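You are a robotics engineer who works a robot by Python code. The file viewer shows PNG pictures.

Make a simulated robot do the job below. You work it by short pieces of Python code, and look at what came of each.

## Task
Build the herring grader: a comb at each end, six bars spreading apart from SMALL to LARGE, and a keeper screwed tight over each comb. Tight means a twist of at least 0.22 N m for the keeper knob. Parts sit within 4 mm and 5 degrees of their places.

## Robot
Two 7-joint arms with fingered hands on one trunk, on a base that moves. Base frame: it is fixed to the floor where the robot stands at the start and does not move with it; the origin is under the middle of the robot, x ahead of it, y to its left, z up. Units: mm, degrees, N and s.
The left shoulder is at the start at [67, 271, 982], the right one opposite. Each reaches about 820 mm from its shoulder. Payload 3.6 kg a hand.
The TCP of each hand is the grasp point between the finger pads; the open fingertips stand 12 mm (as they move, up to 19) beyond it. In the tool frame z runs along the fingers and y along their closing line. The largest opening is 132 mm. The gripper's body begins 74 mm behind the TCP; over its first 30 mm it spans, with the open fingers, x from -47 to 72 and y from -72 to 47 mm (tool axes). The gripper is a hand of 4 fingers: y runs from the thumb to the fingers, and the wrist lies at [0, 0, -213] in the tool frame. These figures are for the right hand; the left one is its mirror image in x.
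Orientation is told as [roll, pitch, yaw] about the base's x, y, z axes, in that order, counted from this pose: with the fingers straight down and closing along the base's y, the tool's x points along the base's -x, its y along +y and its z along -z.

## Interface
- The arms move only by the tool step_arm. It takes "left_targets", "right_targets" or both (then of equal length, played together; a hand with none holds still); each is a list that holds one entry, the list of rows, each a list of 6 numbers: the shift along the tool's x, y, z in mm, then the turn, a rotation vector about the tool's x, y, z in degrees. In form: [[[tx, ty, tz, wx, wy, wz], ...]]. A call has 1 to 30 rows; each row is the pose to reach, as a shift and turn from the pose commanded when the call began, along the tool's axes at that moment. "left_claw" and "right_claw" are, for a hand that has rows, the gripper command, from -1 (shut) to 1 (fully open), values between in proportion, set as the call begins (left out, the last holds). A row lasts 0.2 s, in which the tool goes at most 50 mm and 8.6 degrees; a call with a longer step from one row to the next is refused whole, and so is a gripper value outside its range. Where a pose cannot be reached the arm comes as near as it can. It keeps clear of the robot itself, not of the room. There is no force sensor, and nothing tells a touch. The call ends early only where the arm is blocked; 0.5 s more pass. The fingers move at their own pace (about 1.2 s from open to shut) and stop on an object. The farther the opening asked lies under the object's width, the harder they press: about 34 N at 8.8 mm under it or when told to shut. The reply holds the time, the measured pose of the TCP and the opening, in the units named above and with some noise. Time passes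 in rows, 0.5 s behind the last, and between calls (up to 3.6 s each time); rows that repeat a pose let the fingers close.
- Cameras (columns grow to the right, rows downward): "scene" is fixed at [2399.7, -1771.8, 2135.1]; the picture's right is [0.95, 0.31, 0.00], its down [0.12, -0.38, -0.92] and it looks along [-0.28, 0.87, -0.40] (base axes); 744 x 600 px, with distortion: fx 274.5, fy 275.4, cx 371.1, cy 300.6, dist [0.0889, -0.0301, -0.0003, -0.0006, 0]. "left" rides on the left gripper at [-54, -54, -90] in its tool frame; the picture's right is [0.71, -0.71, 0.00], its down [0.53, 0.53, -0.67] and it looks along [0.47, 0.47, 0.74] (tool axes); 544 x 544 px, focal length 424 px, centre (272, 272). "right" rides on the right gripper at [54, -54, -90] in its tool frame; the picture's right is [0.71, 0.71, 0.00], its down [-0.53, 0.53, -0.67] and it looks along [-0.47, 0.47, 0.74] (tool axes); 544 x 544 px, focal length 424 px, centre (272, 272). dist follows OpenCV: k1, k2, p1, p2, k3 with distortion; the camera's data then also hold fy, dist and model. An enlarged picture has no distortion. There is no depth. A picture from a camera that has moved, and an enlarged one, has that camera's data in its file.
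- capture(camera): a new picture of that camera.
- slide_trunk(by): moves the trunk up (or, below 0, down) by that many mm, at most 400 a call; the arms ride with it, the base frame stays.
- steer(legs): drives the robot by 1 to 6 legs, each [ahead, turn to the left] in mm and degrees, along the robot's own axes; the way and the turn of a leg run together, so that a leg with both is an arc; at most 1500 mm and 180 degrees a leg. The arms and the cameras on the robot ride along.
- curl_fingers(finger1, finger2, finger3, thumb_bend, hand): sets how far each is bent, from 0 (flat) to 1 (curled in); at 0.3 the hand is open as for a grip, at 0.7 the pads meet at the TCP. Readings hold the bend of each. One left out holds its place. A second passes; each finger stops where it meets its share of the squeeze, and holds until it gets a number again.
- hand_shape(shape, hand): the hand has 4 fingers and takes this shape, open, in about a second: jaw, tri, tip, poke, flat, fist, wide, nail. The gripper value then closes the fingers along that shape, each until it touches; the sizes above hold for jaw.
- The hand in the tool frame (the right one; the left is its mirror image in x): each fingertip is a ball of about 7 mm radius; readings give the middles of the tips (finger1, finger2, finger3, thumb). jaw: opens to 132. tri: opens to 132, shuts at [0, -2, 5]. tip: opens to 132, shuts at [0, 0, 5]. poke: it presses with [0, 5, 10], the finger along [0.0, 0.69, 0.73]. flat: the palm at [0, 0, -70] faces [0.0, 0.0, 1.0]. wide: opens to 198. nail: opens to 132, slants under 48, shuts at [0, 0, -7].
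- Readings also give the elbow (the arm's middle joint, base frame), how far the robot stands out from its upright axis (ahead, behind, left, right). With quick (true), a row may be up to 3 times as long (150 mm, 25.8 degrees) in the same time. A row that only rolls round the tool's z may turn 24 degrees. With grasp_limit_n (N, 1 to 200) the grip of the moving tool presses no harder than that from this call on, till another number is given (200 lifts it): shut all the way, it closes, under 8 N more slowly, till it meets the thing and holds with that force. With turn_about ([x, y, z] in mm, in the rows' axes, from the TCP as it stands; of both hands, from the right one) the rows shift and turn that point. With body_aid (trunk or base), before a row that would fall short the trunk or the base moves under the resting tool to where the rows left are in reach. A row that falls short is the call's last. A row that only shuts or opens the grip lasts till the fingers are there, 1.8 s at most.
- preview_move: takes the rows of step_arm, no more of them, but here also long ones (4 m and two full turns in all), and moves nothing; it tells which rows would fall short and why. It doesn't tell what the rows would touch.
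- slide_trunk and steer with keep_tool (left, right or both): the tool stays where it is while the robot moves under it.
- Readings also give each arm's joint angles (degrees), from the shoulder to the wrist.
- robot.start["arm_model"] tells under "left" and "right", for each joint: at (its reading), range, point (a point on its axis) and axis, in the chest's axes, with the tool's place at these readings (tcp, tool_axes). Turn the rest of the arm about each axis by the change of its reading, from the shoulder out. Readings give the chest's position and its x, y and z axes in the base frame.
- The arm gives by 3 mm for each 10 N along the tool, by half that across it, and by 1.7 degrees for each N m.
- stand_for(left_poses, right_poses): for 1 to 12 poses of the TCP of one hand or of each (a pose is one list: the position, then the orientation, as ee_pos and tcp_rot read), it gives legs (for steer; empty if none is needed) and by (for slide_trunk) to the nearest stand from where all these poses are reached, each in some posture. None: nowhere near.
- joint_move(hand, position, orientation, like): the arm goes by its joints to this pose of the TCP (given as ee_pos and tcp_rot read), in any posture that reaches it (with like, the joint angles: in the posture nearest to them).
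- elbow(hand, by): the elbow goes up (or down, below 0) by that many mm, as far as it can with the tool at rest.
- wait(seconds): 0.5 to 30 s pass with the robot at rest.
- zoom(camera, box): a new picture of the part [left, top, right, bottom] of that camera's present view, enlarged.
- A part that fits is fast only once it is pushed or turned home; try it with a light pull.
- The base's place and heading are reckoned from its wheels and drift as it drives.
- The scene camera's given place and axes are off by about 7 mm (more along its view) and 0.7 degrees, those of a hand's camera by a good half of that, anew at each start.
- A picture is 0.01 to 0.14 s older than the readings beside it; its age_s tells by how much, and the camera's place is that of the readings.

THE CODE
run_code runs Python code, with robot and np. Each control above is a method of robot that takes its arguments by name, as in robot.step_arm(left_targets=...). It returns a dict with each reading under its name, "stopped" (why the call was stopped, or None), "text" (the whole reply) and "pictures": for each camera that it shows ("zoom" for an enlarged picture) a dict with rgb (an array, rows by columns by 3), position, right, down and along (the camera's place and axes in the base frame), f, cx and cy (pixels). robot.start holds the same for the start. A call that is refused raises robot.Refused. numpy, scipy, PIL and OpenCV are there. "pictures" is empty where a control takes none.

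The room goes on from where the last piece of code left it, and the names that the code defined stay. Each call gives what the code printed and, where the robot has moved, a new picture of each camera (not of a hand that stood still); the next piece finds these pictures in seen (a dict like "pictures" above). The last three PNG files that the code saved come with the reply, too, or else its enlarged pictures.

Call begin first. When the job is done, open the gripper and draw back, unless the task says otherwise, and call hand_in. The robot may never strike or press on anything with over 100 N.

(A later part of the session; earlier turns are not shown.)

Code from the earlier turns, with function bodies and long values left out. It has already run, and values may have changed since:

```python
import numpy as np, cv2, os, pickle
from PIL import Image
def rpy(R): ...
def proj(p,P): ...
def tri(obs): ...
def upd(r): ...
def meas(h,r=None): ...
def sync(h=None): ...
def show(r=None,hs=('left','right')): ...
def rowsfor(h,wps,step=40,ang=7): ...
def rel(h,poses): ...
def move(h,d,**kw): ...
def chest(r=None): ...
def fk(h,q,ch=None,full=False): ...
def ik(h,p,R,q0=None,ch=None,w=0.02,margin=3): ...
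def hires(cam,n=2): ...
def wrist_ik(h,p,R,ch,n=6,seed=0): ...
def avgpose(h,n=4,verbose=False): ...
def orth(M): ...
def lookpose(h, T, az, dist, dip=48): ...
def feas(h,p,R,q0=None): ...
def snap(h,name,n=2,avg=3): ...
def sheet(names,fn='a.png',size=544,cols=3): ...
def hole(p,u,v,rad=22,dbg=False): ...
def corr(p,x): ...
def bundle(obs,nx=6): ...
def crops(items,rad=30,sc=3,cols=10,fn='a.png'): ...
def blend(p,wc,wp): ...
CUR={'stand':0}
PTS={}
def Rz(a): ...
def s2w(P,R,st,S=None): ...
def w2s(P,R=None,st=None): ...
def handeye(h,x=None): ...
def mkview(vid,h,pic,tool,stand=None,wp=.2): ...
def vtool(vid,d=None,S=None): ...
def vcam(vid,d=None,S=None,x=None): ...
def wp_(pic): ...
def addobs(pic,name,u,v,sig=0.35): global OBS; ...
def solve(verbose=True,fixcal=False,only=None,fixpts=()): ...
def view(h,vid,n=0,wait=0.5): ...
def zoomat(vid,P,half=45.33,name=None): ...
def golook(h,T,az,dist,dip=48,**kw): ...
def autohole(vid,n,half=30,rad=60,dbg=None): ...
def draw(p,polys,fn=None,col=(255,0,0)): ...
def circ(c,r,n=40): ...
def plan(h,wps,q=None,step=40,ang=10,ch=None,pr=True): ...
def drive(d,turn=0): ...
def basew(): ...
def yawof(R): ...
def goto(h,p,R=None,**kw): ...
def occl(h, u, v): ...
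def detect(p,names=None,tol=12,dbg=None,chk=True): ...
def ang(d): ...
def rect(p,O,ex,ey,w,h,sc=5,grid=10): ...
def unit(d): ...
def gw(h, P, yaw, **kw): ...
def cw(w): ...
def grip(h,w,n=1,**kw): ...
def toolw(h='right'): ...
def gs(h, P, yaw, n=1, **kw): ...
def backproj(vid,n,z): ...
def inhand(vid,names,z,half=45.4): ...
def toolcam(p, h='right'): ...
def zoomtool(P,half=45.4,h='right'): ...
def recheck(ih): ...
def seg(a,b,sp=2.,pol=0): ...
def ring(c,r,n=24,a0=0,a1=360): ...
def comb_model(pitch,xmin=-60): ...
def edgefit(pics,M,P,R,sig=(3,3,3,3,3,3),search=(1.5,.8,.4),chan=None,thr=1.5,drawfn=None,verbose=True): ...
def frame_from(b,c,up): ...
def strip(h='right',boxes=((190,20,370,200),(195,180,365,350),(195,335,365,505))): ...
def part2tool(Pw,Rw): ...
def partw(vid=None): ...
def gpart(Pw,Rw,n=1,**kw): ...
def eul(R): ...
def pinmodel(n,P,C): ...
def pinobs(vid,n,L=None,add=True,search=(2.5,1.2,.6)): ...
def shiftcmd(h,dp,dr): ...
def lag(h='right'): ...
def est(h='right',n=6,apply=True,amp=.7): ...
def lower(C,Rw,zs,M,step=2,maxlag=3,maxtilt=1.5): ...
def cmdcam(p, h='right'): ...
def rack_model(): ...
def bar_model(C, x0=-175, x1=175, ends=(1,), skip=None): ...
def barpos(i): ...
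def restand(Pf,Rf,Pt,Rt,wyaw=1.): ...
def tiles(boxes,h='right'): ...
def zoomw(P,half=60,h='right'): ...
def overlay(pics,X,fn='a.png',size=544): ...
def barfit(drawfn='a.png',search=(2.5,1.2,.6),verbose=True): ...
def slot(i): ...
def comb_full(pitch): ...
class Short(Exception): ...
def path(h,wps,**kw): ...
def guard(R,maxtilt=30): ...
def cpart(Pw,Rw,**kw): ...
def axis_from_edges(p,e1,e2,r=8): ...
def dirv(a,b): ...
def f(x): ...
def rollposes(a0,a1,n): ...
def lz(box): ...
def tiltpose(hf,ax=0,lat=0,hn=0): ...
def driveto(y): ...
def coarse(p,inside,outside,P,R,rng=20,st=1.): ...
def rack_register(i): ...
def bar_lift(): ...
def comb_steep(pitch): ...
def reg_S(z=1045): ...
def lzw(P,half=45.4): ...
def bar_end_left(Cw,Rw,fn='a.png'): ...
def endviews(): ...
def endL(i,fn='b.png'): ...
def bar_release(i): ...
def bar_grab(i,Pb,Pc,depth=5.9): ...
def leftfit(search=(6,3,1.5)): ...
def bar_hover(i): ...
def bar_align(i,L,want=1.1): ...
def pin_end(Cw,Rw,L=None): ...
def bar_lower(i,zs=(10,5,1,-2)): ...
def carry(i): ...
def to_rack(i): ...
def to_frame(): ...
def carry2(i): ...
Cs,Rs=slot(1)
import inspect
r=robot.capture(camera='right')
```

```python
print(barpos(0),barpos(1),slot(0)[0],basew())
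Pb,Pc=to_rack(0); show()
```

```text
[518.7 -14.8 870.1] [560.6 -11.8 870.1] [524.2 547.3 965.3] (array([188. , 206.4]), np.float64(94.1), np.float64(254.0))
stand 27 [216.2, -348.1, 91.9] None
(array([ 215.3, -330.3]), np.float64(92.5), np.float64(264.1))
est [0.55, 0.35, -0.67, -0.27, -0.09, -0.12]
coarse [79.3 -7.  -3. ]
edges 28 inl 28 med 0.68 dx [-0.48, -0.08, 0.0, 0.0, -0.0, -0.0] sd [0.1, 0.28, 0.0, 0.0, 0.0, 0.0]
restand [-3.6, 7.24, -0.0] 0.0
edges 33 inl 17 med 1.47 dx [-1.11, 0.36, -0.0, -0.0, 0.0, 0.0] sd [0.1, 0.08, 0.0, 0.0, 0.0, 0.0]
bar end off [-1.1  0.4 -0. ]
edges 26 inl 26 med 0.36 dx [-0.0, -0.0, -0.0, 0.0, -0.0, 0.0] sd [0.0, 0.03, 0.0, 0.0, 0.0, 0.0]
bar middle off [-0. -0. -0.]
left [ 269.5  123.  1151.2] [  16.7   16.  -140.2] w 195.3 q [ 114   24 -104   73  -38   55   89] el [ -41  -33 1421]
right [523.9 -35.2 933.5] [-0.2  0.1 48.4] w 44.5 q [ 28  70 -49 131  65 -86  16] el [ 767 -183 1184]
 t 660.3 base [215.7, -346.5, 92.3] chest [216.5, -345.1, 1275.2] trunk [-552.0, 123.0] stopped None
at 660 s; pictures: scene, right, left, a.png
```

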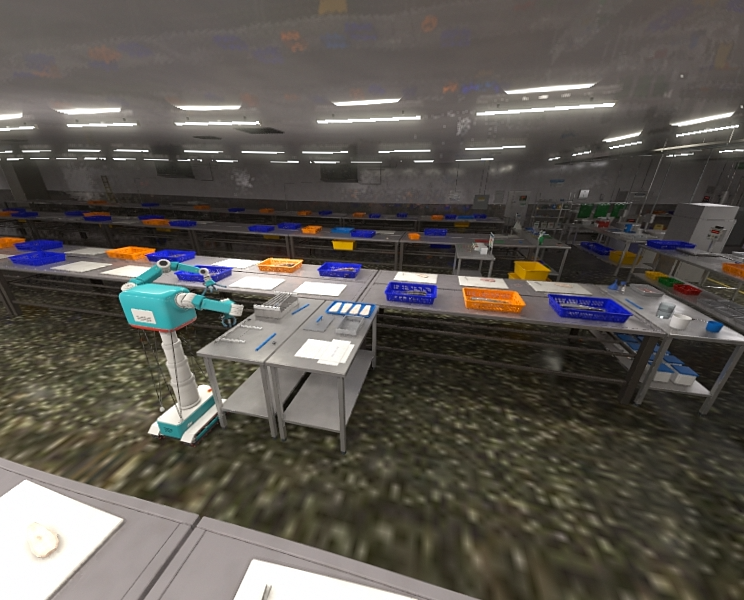

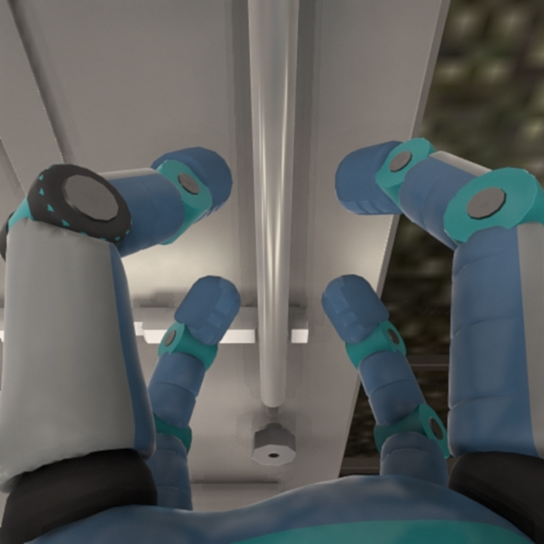

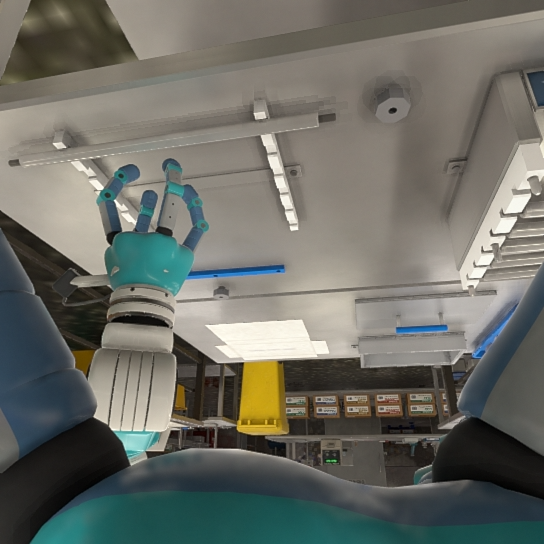

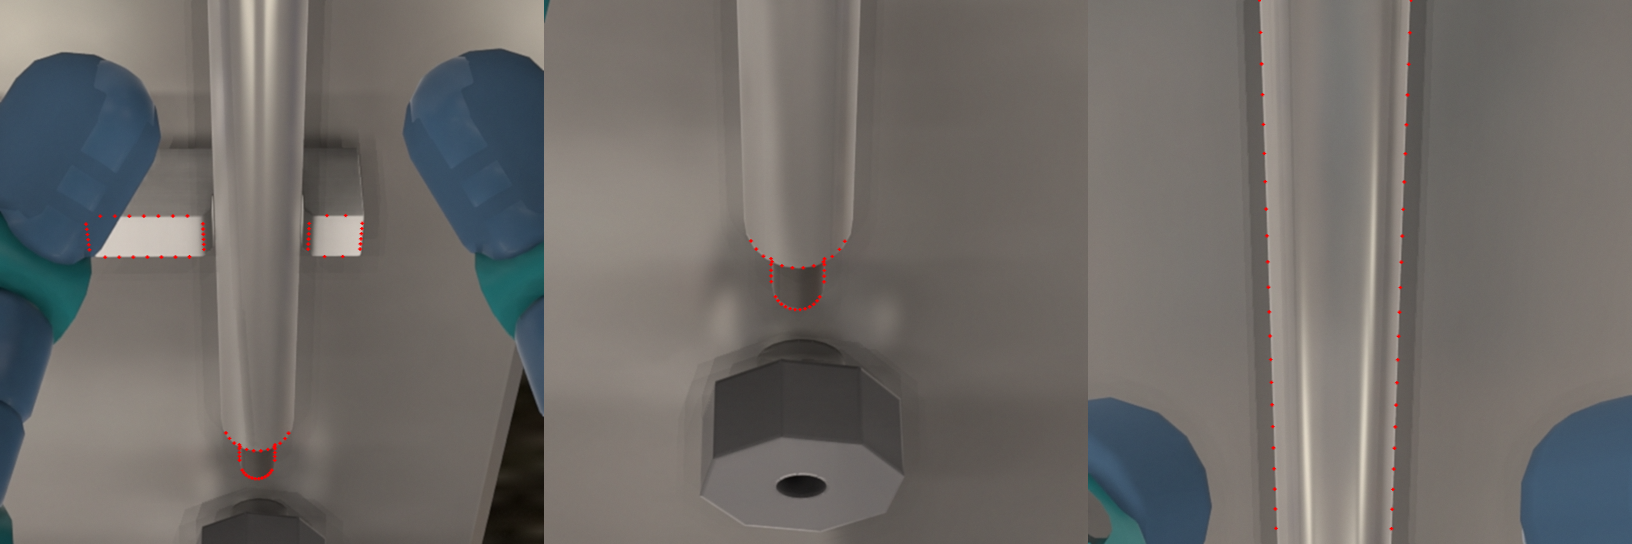

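```python
KN=dict(r=cmdcam(zoomw(PTS['N1']-[0,0,8],45.4)),l=robot.zoom(camera='left',box=[347,55,438,146])['pictures']['zoom'],stand=CUR['stand'])
Image.fromarray(np.hstack([KN['r']['rgb'],KN['l']['rgb']])[::-1,::-1]).resize((1632,816),Image.LANCZOS).save('b.png')
bar_grab(0,Pb,Pc,depth=5.2); bar_lift(); show()
```

```text
est [-0.92, -0.21, 1.29, -0.02, 0.1, 0.24]
est [-1.33, -0.51, -1.18, -0.01, 0.14, -0.17]
bar from TCP [ 0.3  0.  -5. ]
w 32.2 tips [[23.2, -0.5, 5.6], [-0.3, 24.8, 5.6], [-23.8, 0.3, 5.9], [-0.5, -22.9, 6.3]] bend [0.59, 0.59, 0.59, 0.6]
w 22.8 tips [[15.6, 0.5, 3.7], [0.1, 15.7, 4.1], [-16.0, 0.1, 4.4], [0.7, -15.9, 4.5]] bend [0.65, 0.65, 0.65, 0.63]
edges 100 inl 98 med 0.07 dx [0.0, -0.25, 0.21, -0.0, 0.18, -0.03] sd [0.0, 0.01, 0.12, 0.0, 0.11, 0.01]
[-0.2 -0.2  3.8]
edges 95 inl 82 med 0.13 dx [0.0, 0.04, -0.98, -0.0, -0.47, -0.07] sd [0.0, 0.01, 0.16, 0.0, 0.14, 0.01]
[-0.2 -0.2  4.8] [0.0, -0.29, 93.98] [ 1.4  0.8  0.1  0.   0.  -0. ]
left [ 269.2  124.  1151.6] [  16.7   16.  -140.2] w 195.3 q [ 114   24 -104   73  -38   55   89] el [ -38  -28 1423]
right [526.5 -42.5 923.9] [ 0.1  0.1 48.4] w 22.7 q [ 26  71 -49 131  63 -84  16] el [ 770 -190 1184]
 t 671.9 base [215.7, -346.5, 92.3] chest [216.7, -345.0, 1275.2] trunk [-552.0, 123.0] stopped None
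at 672 s; pictures: scene, right, b.png, a.png
```

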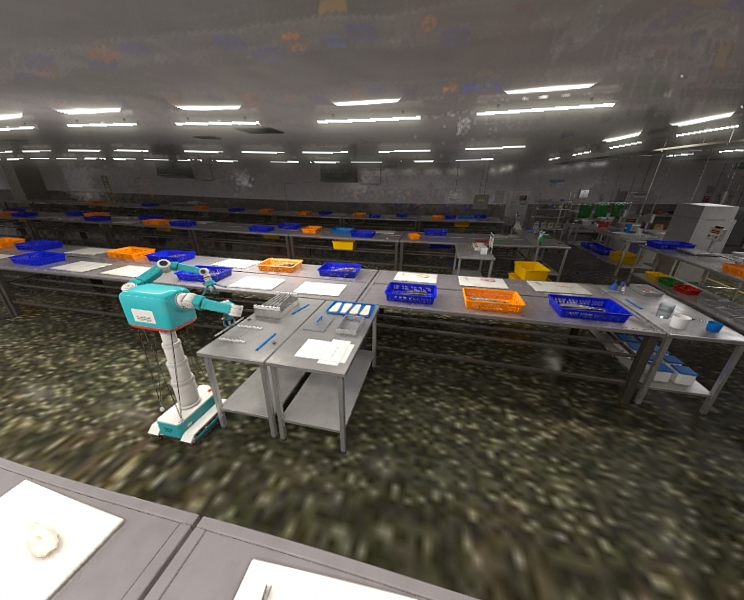

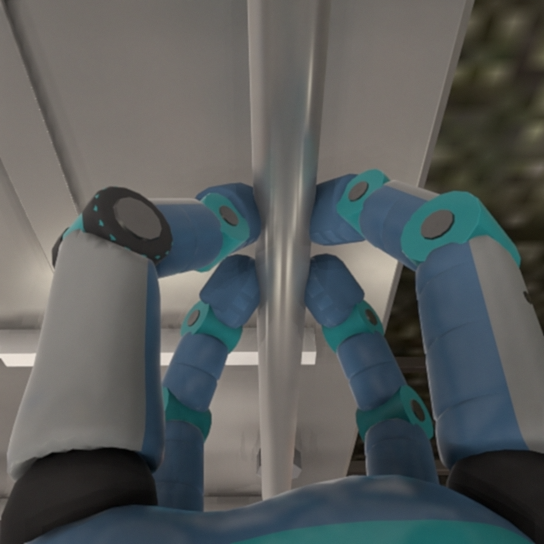

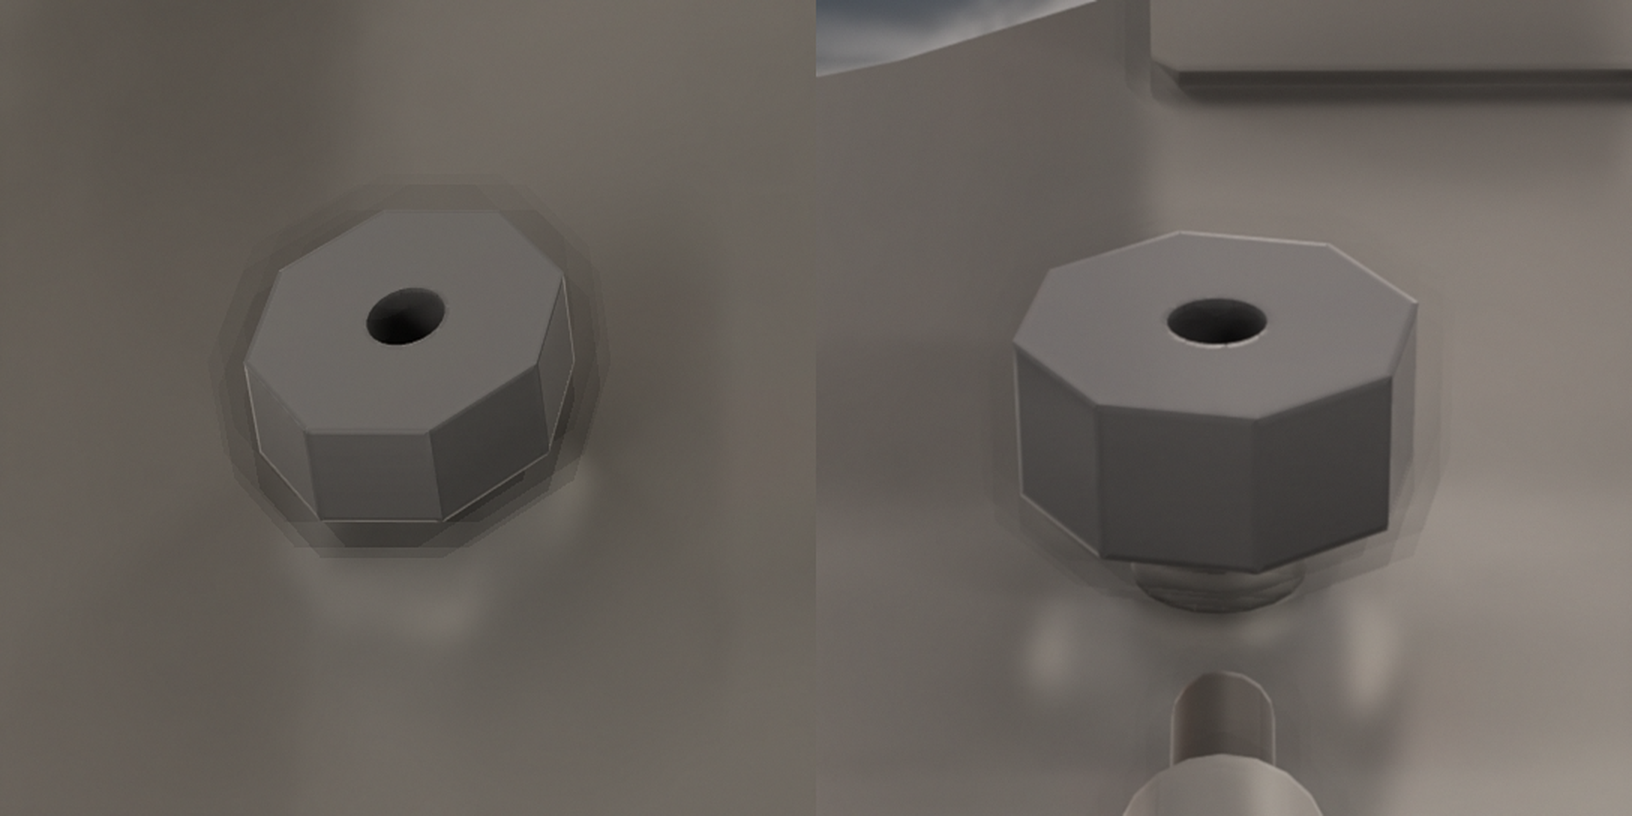

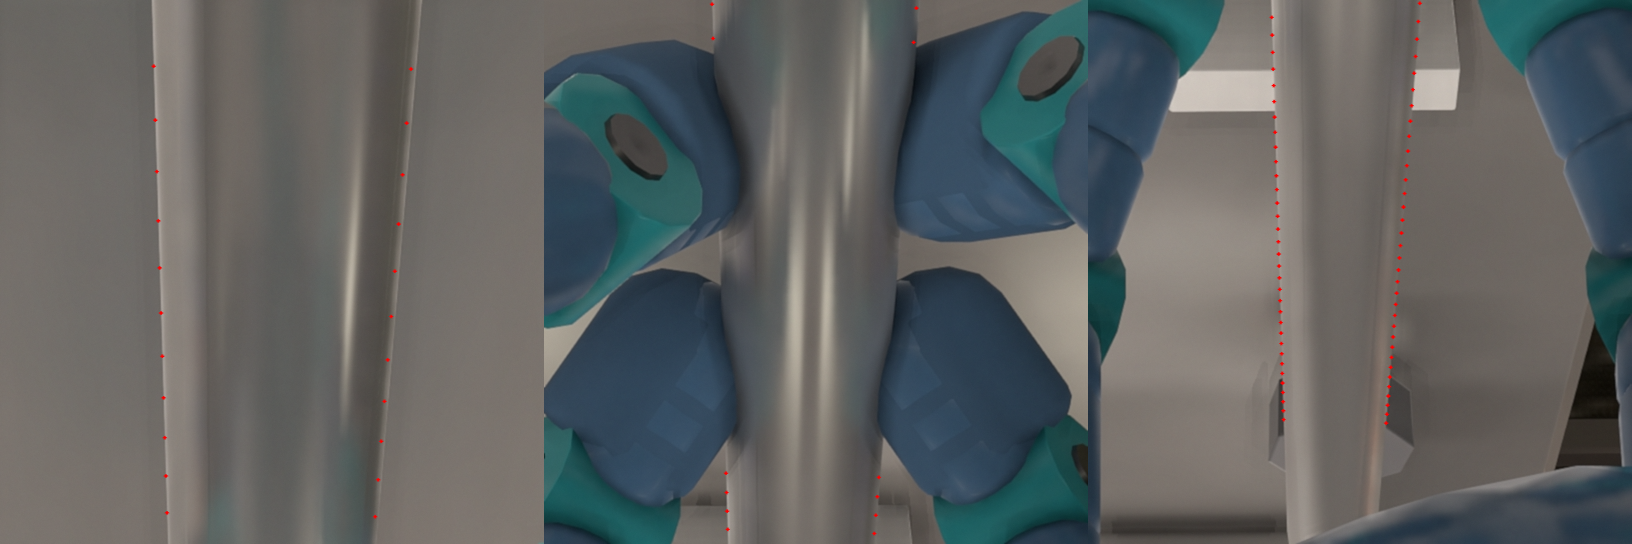

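```python
carry2(0); show()
```

```text
stand 29 [197.5, 164.0, 93.0] None
(array([187.6, 188.9]), np.float64(93.6), np.float64(255.5))
edges 96 inl 92 med 0.08 dx [0.0, 0.05, 1.11, 0.0, 0.53, -0.02] sd [0.0, 0.01, 0.13, 0.0, 0.11, 0.01]
[-0.1 -0.1  3.7]
est [0.68, 0.34, -0.1, 0.07, 0.12, -0.06]
coarse [97.  0.  0.]
edges 220 inl 220 med 0.5 dx [0.49, 0.39, 0.08, -0.0, 0.0, -0.08] sd [0.02, 0.03, 0.06, 0.0, 0.0, 0.02]
restand [-0.46, -0.42, 1.62] 0.08
est [-0.62, -0.75, -0.77, 0.03, -0.26, -0.15]
edges 208 inl 195 med 0.33 dx [0.0, 0.41, -1.05, 0.0, 0.0, 0.0] sd [0.0, 0.03, 0.09, 0.0, 0.0, 0.0]
left off [-0.3  4.5 -9.7]
[-0.1 -0.1  3.7]
pin end 2.0 dark 68 bg 137
edges 212 inl 203 med 0.33 dx [0.0, 0.18, 0.68, 0.0, 0.0, 0.0] sd [0.0, 0.03, 0.08, 0.0, 0.0, 0.0]
left off [-0.3  4.7 -9. ]
pin end 0.6 dark 62 bg 131
edges 208 inl 194 med 0.34 dx [0.0, -0.19, -0.63, 0.0, 0.0, 0.0] sd [0.0, 0.03, 0.09, 0.0, 0.0, 0.0]
left off [-0.3  4.5 -9.7]
pin end 1.4 dark 70 bg 140
left [ 241.6  636.5 1149.9] [  16.7   15.8 -139.3] w 195.3 q [ 114   24 -104   73  -38   55   89] el [ -67  479 1421]
right [537.4 518.7 988.4] [ 0.3  0.1 44.1] w 22.7 q [ 32  78 -41 127  77 -86  12] el [ 758  334 1228]
 t 692.3 base [197.6, 163.9, 93.1] chest [196.4, 165.8, 1274.7] trunk [-552.0, 123.0] stopped None
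at 692 s; pictures: scene, right, left, c.png, a.png, b.png
```

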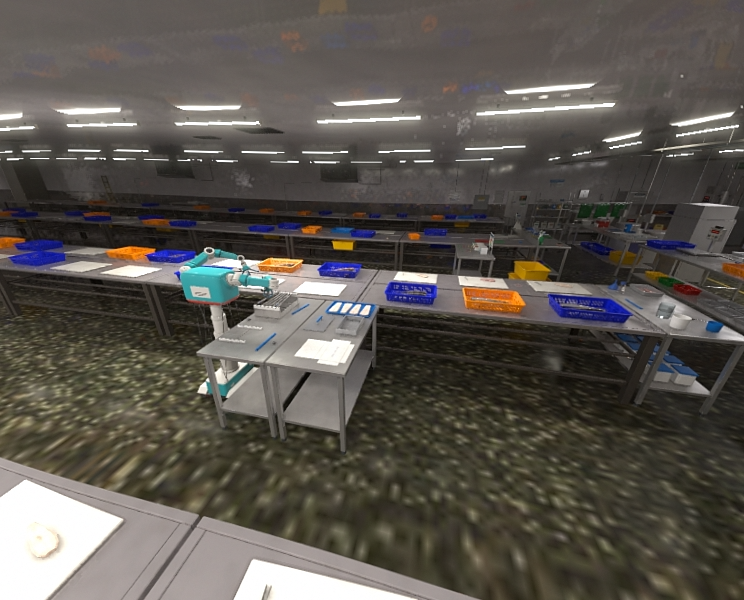

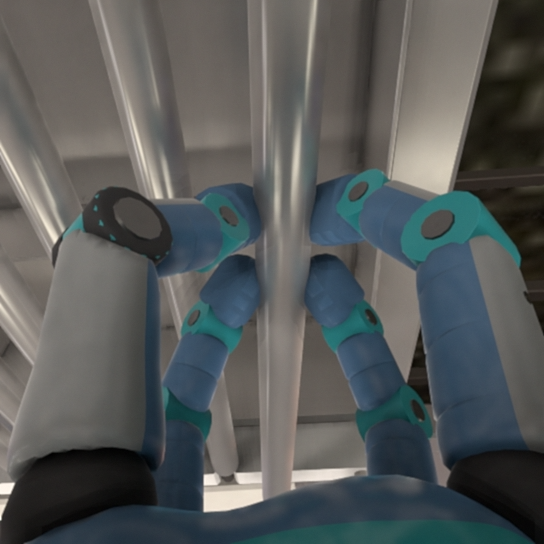

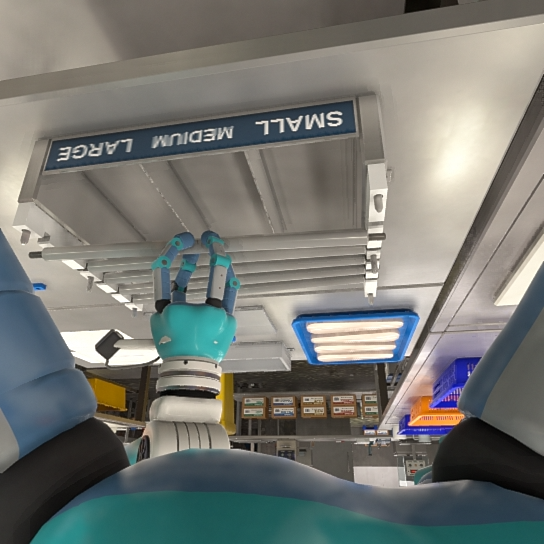

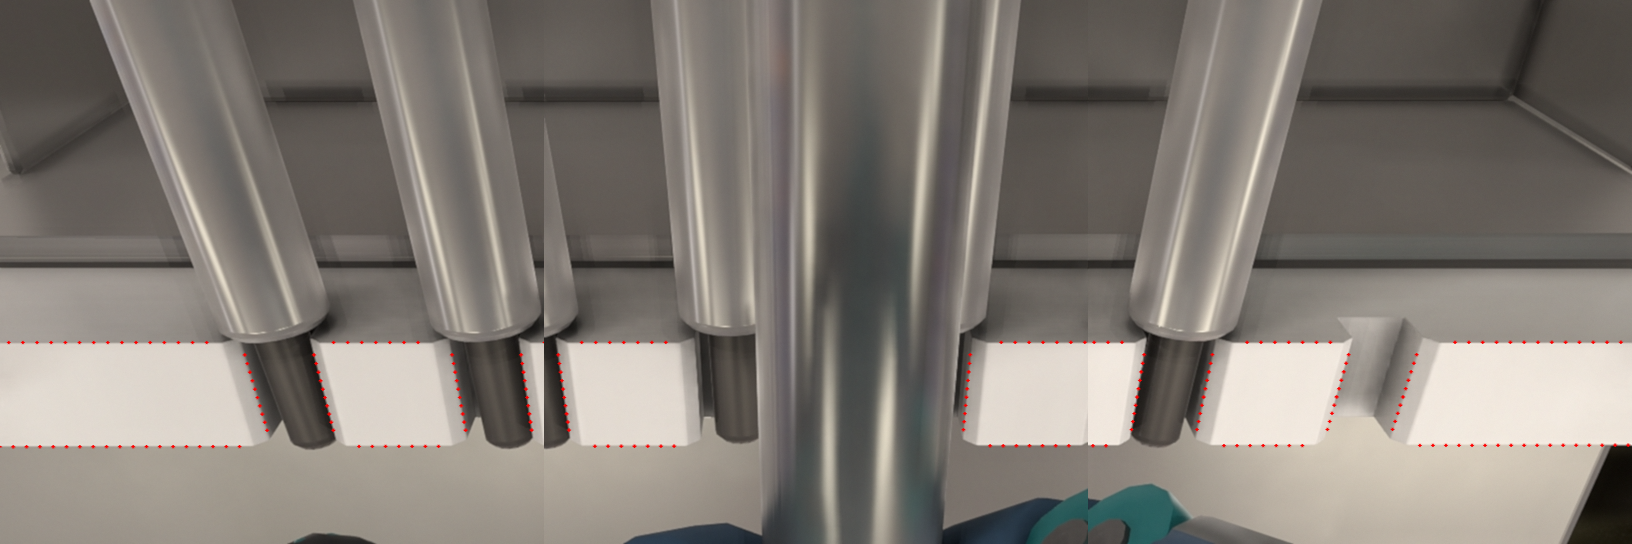

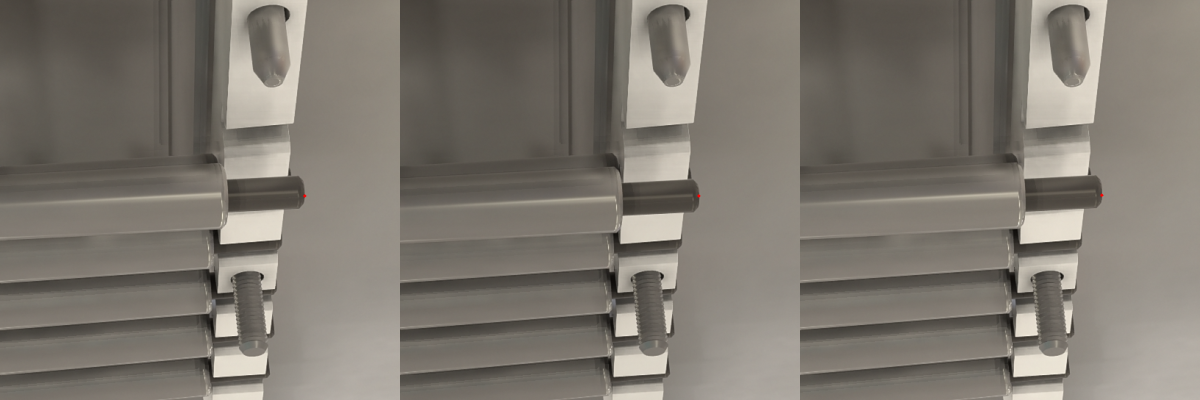

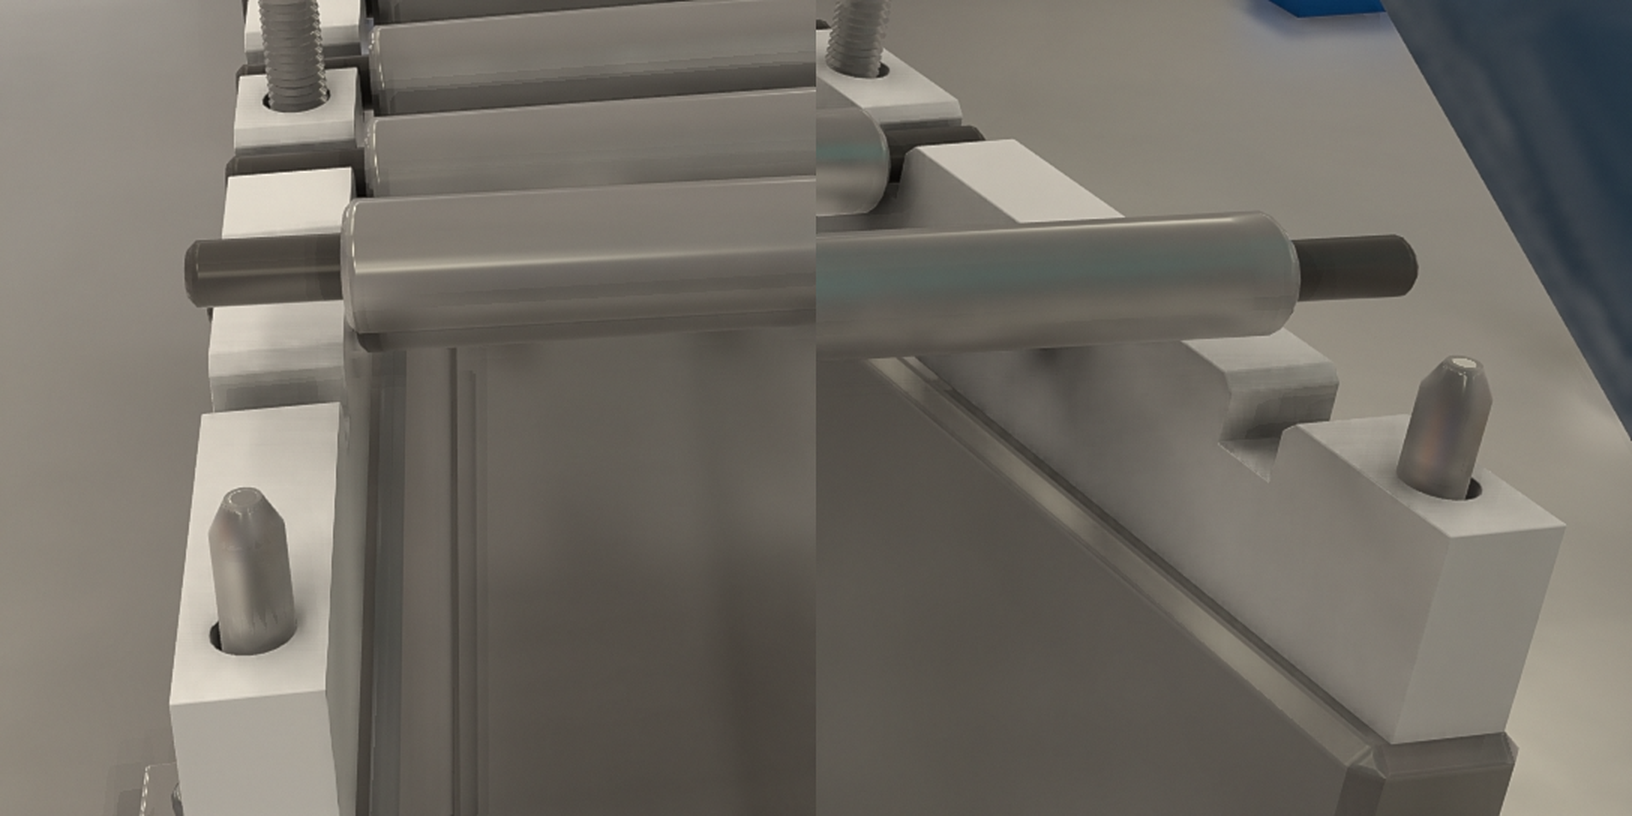

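```python
bar_lower(0); show(hs=['right'])
```

```text
10 lag [0.0, 0.4, 0.9, -0.2, 0.1, 0.4] in hand [0.0, 0.0, 0.2, 0.0, 0.2, -0.0]
5 lag [1.5, 0.8, -0.6, -0.2, 0.2, 0.4] in hand [0.0, 0.0, 0.2, 0.0, 0.2, -0.0]
1 lag [0.4, -0.0, -0.5, -0.2, 0.2, 0.4] in hand [0.0, 0.0, 0.2, 0.0, 0.2, -0.1]
-2 lag [1.3, 0.1, -0.2, -0.2, 0.3, 0.4] in hand [-0.0, 0.0, 0.3, 0.0, -0.1, -0.1]
right [539.2 519.1 966.8] [ 0.4  0.2 44.1] w 22.7 q [ 30  76 -43 125  74 -84  11] el [ 758  330 1220]
 t 697.5 base [197.6, 163.9, 93.1] chest [196.2, 165.7, 1274.7] trunk [-552.0, 123.0] stopped None
at 697 s; pictures: scene, right, b.png
```

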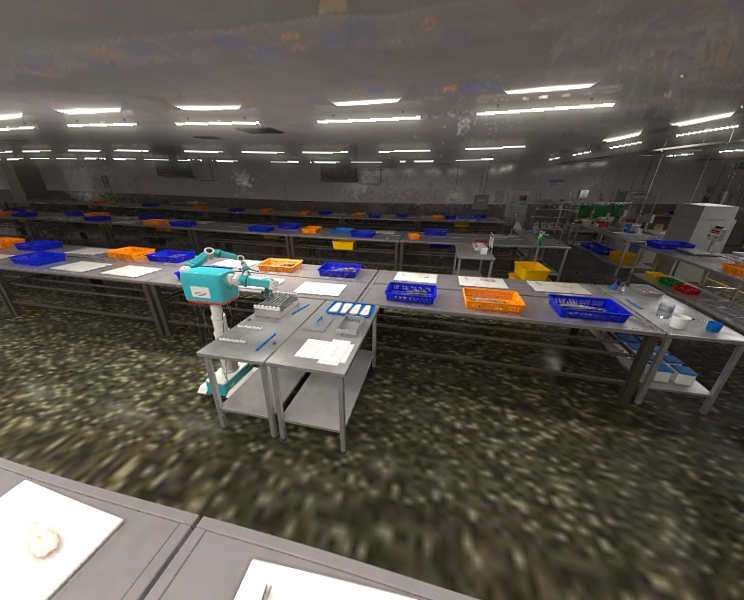

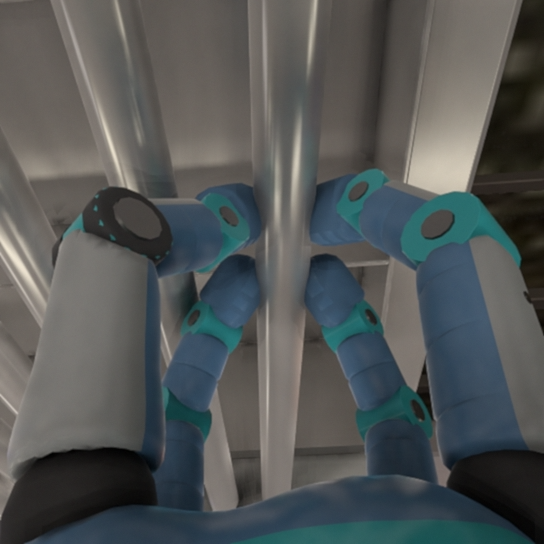

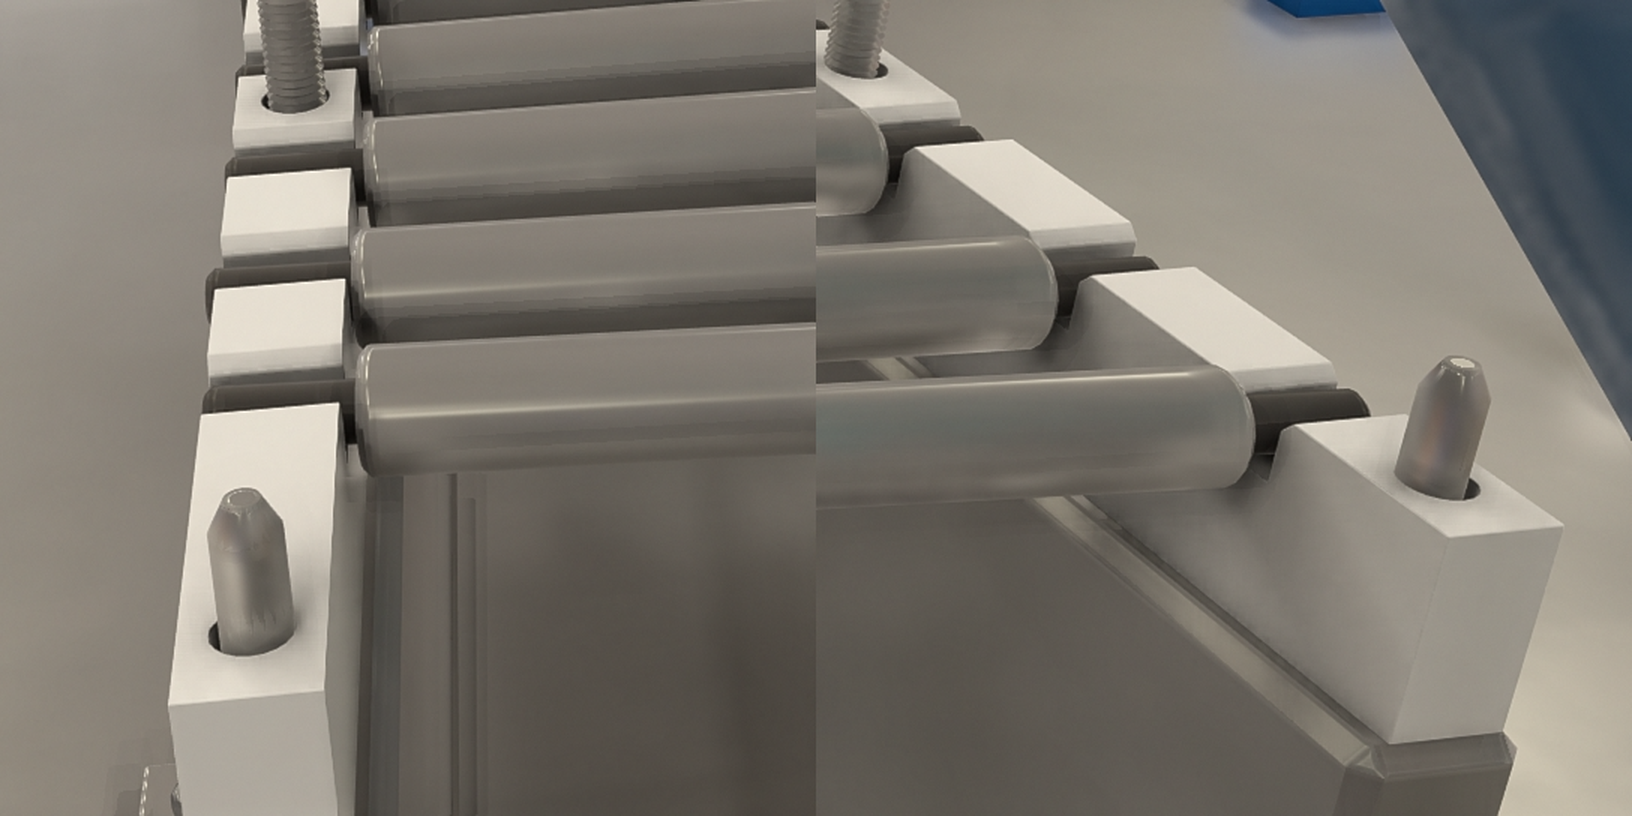

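```python
move('right',[0,0,-1]); bar_release(0); show(hs=['right'])
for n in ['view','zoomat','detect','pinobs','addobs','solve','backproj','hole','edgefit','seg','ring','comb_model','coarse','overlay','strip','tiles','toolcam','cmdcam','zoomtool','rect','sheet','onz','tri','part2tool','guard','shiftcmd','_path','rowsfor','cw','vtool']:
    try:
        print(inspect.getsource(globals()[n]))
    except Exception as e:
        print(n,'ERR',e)
```

```text
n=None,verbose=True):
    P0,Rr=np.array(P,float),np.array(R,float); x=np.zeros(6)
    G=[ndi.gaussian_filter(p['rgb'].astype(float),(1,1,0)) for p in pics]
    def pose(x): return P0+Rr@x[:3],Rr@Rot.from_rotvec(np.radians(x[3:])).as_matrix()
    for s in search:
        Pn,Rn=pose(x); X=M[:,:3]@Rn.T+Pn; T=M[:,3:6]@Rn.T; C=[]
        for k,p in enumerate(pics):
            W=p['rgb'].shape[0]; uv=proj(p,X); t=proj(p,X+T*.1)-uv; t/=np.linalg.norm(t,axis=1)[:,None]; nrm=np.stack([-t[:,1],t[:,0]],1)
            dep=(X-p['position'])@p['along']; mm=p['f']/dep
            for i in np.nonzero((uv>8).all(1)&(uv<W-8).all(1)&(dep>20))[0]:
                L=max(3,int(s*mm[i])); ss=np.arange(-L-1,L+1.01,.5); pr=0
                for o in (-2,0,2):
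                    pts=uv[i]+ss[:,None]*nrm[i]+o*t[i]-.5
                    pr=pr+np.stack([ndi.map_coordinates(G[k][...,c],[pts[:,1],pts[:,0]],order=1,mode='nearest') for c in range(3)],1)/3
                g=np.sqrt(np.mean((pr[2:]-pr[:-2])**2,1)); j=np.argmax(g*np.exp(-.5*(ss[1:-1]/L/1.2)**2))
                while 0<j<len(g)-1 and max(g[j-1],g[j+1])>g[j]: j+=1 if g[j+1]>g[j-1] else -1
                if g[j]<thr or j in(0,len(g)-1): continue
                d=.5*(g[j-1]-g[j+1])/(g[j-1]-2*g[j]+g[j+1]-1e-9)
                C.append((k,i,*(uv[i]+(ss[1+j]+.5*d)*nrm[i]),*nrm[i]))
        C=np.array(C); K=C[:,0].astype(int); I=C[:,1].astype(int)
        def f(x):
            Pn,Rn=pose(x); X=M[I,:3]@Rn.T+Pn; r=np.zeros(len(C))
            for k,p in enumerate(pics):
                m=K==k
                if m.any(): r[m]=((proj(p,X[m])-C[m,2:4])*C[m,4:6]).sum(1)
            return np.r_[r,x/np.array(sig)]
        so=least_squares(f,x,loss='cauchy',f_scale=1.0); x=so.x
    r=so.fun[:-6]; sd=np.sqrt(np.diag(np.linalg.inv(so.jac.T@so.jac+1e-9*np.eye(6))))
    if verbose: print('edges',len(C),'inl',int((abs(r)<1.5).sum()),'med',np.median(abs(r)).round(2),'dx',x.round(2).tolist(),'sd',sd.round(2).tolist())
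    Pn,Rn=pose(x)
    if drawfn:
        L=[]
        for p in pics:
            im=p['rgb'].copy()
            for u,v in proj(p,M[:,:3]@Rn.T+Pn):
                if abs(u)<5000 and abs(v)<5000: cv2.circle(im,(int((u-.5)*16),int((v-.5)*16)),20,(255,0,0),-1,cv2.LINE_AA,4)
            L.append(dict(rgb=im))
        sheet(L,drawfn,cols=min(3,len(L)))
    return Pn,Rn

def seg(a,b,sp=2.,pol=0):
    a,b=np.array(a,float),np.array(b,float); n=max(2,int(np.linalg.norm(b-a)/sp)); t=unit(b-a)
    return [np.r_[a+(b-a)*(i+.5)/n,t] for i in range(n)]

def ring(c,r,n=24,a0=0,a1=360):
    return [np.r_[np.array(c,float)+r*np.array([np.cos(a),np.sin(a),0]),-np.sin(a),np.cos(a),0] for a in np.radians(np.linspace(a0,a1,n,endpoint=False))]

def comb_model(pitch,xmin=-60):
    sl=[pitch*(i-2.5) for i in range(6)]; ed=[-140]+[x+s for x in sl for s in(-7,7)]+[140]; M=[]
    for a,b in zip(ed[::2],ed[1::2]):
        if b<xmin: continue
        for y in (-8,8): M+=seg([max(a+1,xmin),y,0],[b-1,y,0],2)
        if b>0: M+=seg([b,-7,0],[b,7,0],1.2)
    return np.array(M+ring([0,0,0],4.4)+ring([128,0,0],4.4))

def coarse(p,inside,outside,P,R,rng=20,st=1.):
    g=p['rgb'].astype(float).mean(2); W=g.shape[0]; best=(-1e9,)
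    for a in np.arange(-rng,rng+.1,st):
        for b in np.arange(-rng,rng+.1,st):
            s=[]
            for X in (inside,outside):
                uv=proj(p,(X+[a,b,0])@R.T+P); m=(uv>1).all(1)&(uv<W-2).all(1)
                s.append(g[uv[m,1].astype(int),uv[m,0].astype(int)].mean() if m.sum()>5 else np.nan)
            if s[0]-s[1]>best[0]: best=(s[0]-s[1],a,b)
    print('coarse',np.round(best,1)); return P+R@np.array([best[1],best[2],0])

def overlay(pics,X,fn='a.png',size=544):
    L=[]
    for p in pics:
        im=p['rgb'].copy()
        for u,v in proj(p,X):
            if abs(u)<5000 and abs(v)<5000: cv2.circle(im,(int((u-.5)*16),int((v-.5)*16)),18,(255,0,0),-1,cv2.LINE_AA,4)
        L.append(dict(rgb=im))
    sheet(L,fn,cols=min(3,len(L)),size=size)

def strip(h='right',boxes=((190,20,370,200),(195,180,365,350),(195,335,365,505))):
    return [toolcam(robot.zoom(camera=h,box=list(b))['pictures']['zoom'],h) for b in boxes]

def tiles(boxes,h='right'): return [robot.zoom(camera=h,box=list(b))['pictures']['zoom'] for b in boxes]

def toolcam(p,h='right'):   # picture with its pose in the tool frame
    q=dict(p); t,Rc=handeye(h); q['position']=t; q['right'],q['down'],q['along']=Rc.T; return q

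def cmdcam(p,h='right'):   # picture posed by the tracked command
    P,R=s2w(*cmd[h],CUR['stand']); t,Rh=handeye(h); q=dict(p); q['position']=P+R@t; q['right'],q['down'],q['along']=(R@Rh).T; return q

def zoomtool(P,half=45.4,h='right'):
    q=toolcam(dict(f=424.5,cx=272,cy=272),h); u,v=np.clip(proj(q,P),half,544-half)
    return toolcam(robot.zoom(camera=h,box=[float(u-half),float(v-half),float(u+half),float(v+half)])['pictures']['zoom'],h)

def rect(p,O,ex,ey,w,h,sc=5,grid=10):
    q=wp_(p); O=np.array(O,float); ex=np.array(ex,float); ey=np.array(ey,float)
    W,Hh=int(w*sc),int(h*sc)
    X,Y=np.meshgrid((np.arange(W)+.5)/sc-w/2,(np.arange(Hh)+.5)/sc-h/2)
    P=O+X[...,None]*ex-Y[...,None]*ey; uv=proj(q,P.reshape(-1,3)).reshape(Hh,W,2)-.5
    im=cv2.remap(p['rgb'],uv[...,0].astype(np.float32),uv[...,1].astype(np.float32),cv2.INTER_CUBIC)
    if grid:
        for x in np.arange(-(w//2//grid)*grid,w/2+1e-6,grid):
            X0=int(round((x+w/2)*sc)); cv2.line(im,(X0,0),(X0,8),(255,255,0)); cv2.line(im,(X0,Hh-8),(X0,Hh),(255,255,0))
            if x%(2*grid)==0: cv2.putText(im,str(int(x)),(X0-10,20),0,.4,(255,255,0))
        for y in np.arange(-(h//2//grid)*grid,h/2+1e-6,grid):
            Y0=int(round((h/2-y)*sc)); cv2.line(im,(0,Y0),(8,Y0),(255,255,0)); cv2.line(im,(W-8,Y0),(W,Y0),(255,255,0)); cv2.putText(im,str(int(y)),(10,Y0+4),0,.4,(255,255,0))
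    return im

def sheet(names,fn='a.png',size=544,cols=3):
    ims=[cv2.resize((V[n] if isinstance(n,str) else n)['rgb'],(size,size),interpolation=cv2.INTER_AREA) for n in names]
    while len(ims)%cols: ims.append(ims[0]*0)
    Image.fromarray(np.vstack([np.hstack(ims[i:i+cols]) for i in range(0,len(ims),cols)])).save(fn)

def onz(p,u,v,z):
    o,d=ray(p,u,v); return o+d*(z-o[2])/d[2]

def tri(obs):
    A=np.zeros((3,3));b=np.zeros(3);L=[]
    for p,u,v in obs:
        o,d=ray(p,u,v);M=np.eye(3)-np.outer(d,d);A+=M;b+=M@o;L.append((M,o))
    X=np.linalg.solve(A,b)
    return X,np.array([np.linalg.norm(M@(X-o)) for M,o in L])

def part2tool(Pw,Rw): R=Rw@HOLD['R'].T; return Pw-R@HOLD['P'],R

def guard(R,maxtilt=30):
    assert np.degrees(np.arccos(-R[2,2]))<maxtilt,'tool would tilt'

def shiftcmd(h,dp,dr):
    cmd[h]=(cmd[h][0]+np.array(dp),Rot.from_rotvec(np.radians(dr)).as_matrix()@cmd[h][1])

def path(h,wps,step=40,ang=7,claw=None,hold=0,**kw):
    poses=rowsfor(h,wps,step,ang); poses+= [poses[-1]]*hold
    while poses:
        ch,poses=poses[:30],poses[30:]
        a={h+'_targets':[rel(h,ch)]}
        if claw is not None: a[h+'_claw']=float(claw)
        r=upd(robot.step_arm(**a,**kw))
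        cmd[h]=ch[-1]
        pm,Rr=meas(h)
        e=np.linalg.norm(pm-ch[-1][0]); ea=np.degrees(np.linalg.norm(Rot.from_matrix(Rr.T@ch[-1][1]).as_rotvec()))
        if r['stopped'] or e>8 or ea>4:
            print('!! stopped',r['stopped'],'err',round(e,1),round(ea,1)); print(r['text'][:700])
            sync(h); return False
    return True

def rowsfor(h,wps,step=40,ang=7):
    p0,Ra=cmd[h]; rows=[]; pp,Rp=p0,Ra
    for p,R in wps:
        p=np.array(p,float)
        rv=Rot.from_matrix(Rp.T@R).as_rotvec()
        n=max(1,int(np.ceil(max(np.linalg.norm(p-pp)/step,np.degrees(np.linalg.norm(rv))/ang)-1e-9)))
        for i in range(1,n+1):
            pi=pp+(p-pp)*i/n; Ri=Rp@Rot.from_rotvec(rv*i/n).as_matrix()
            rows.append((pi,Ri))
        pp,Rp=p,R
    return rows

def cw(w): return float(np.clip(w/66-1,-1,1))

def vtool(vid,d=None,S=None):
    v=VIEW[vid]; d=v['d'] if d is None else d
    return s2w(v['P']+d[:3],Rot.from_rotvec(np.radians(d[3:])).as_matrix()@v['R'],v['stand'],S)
at 704 s; pictures: scene, right, b.png
```

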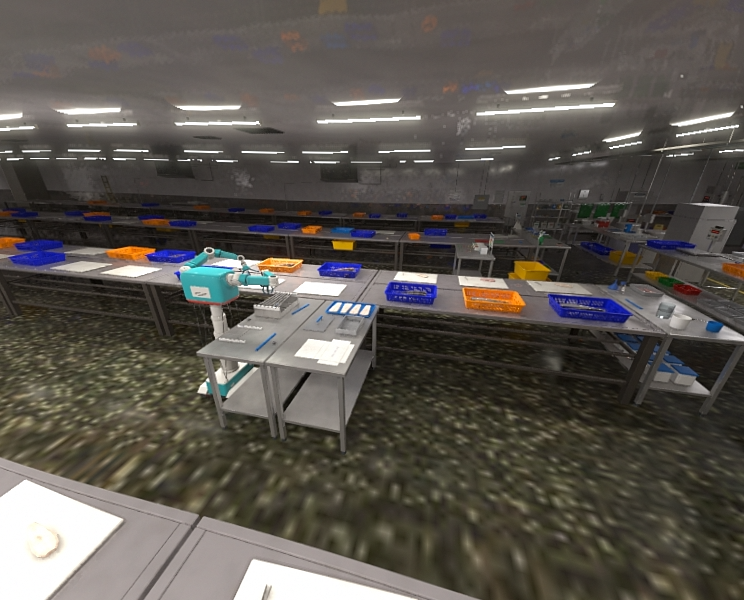

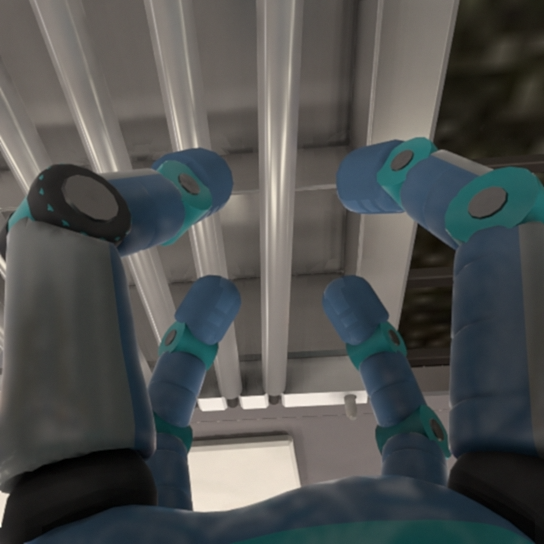

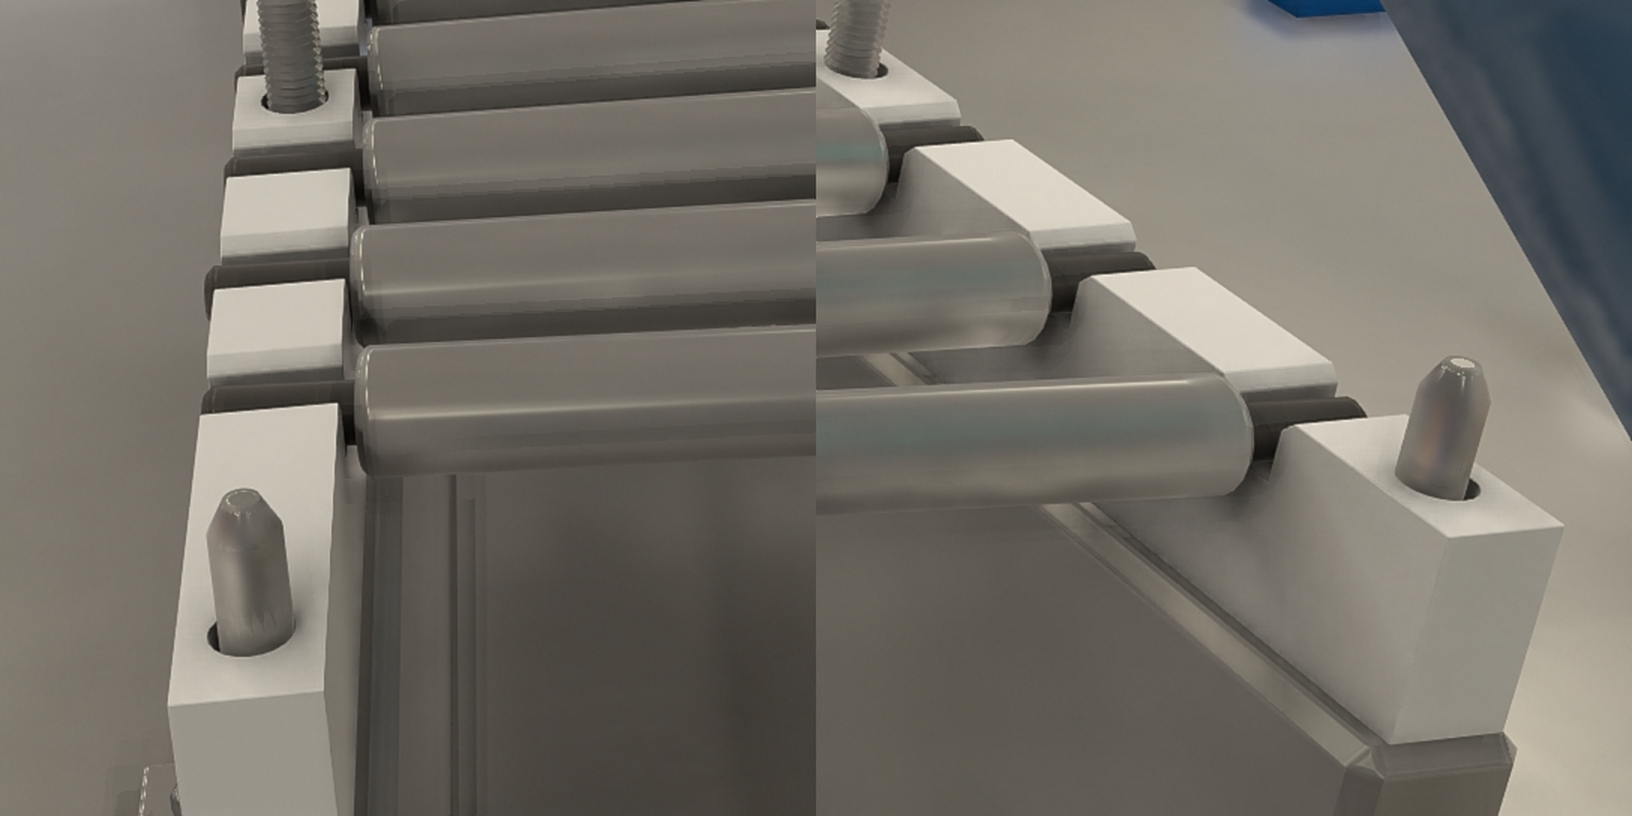

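```python
endL(4)
print({k:np.round(v,1).tolist() for k,v in PTS.items()})
```

```text
{'k2a': [827.5, 499.6, 859.5], 'k2b': [847.0, 626.2, 859.0], 'k2c': [866.6, 752.8, 858.8], 'Bc': [903.4, 391.4, 879.7], 'Bb': [906.7, 263.3, 879.8], 'Ac': [826.1, 297.4, 879.8], 'S0': [473.9, 734.0, 986.4], 'S1': [601.0, 743.2, 992.1], 'S2': [728.3, 752.2, 986.2], 'Ba': [910.1, 135.4, 880.0], 'Ab': [833.0, 169.6, 880.0], 'Aa': [839.9, 41.8, 880.0], 'k1c': [907.2, 76.8, 859.9], 'k1b': [913.7, -50.2, 860.7], 'k1a': [919.8, -176.9, 860.5], 'L0': [499.2, 355.1, 985.9], 'L1': [626.9, 364.1, 992.1], 'L2': [754.8, 373.2, 985.9], 'A2b': [789.4, 191.1, 886.5], 'A2c': [783.0, 321.9, 880.7], 'A2a': [795.6, 68.0, 880.0], 'N1': [499.7, 241.8, 872.6], 'N2': [997.7, -58.4, 873.8]}
at 704 s; pictures: b.png
```

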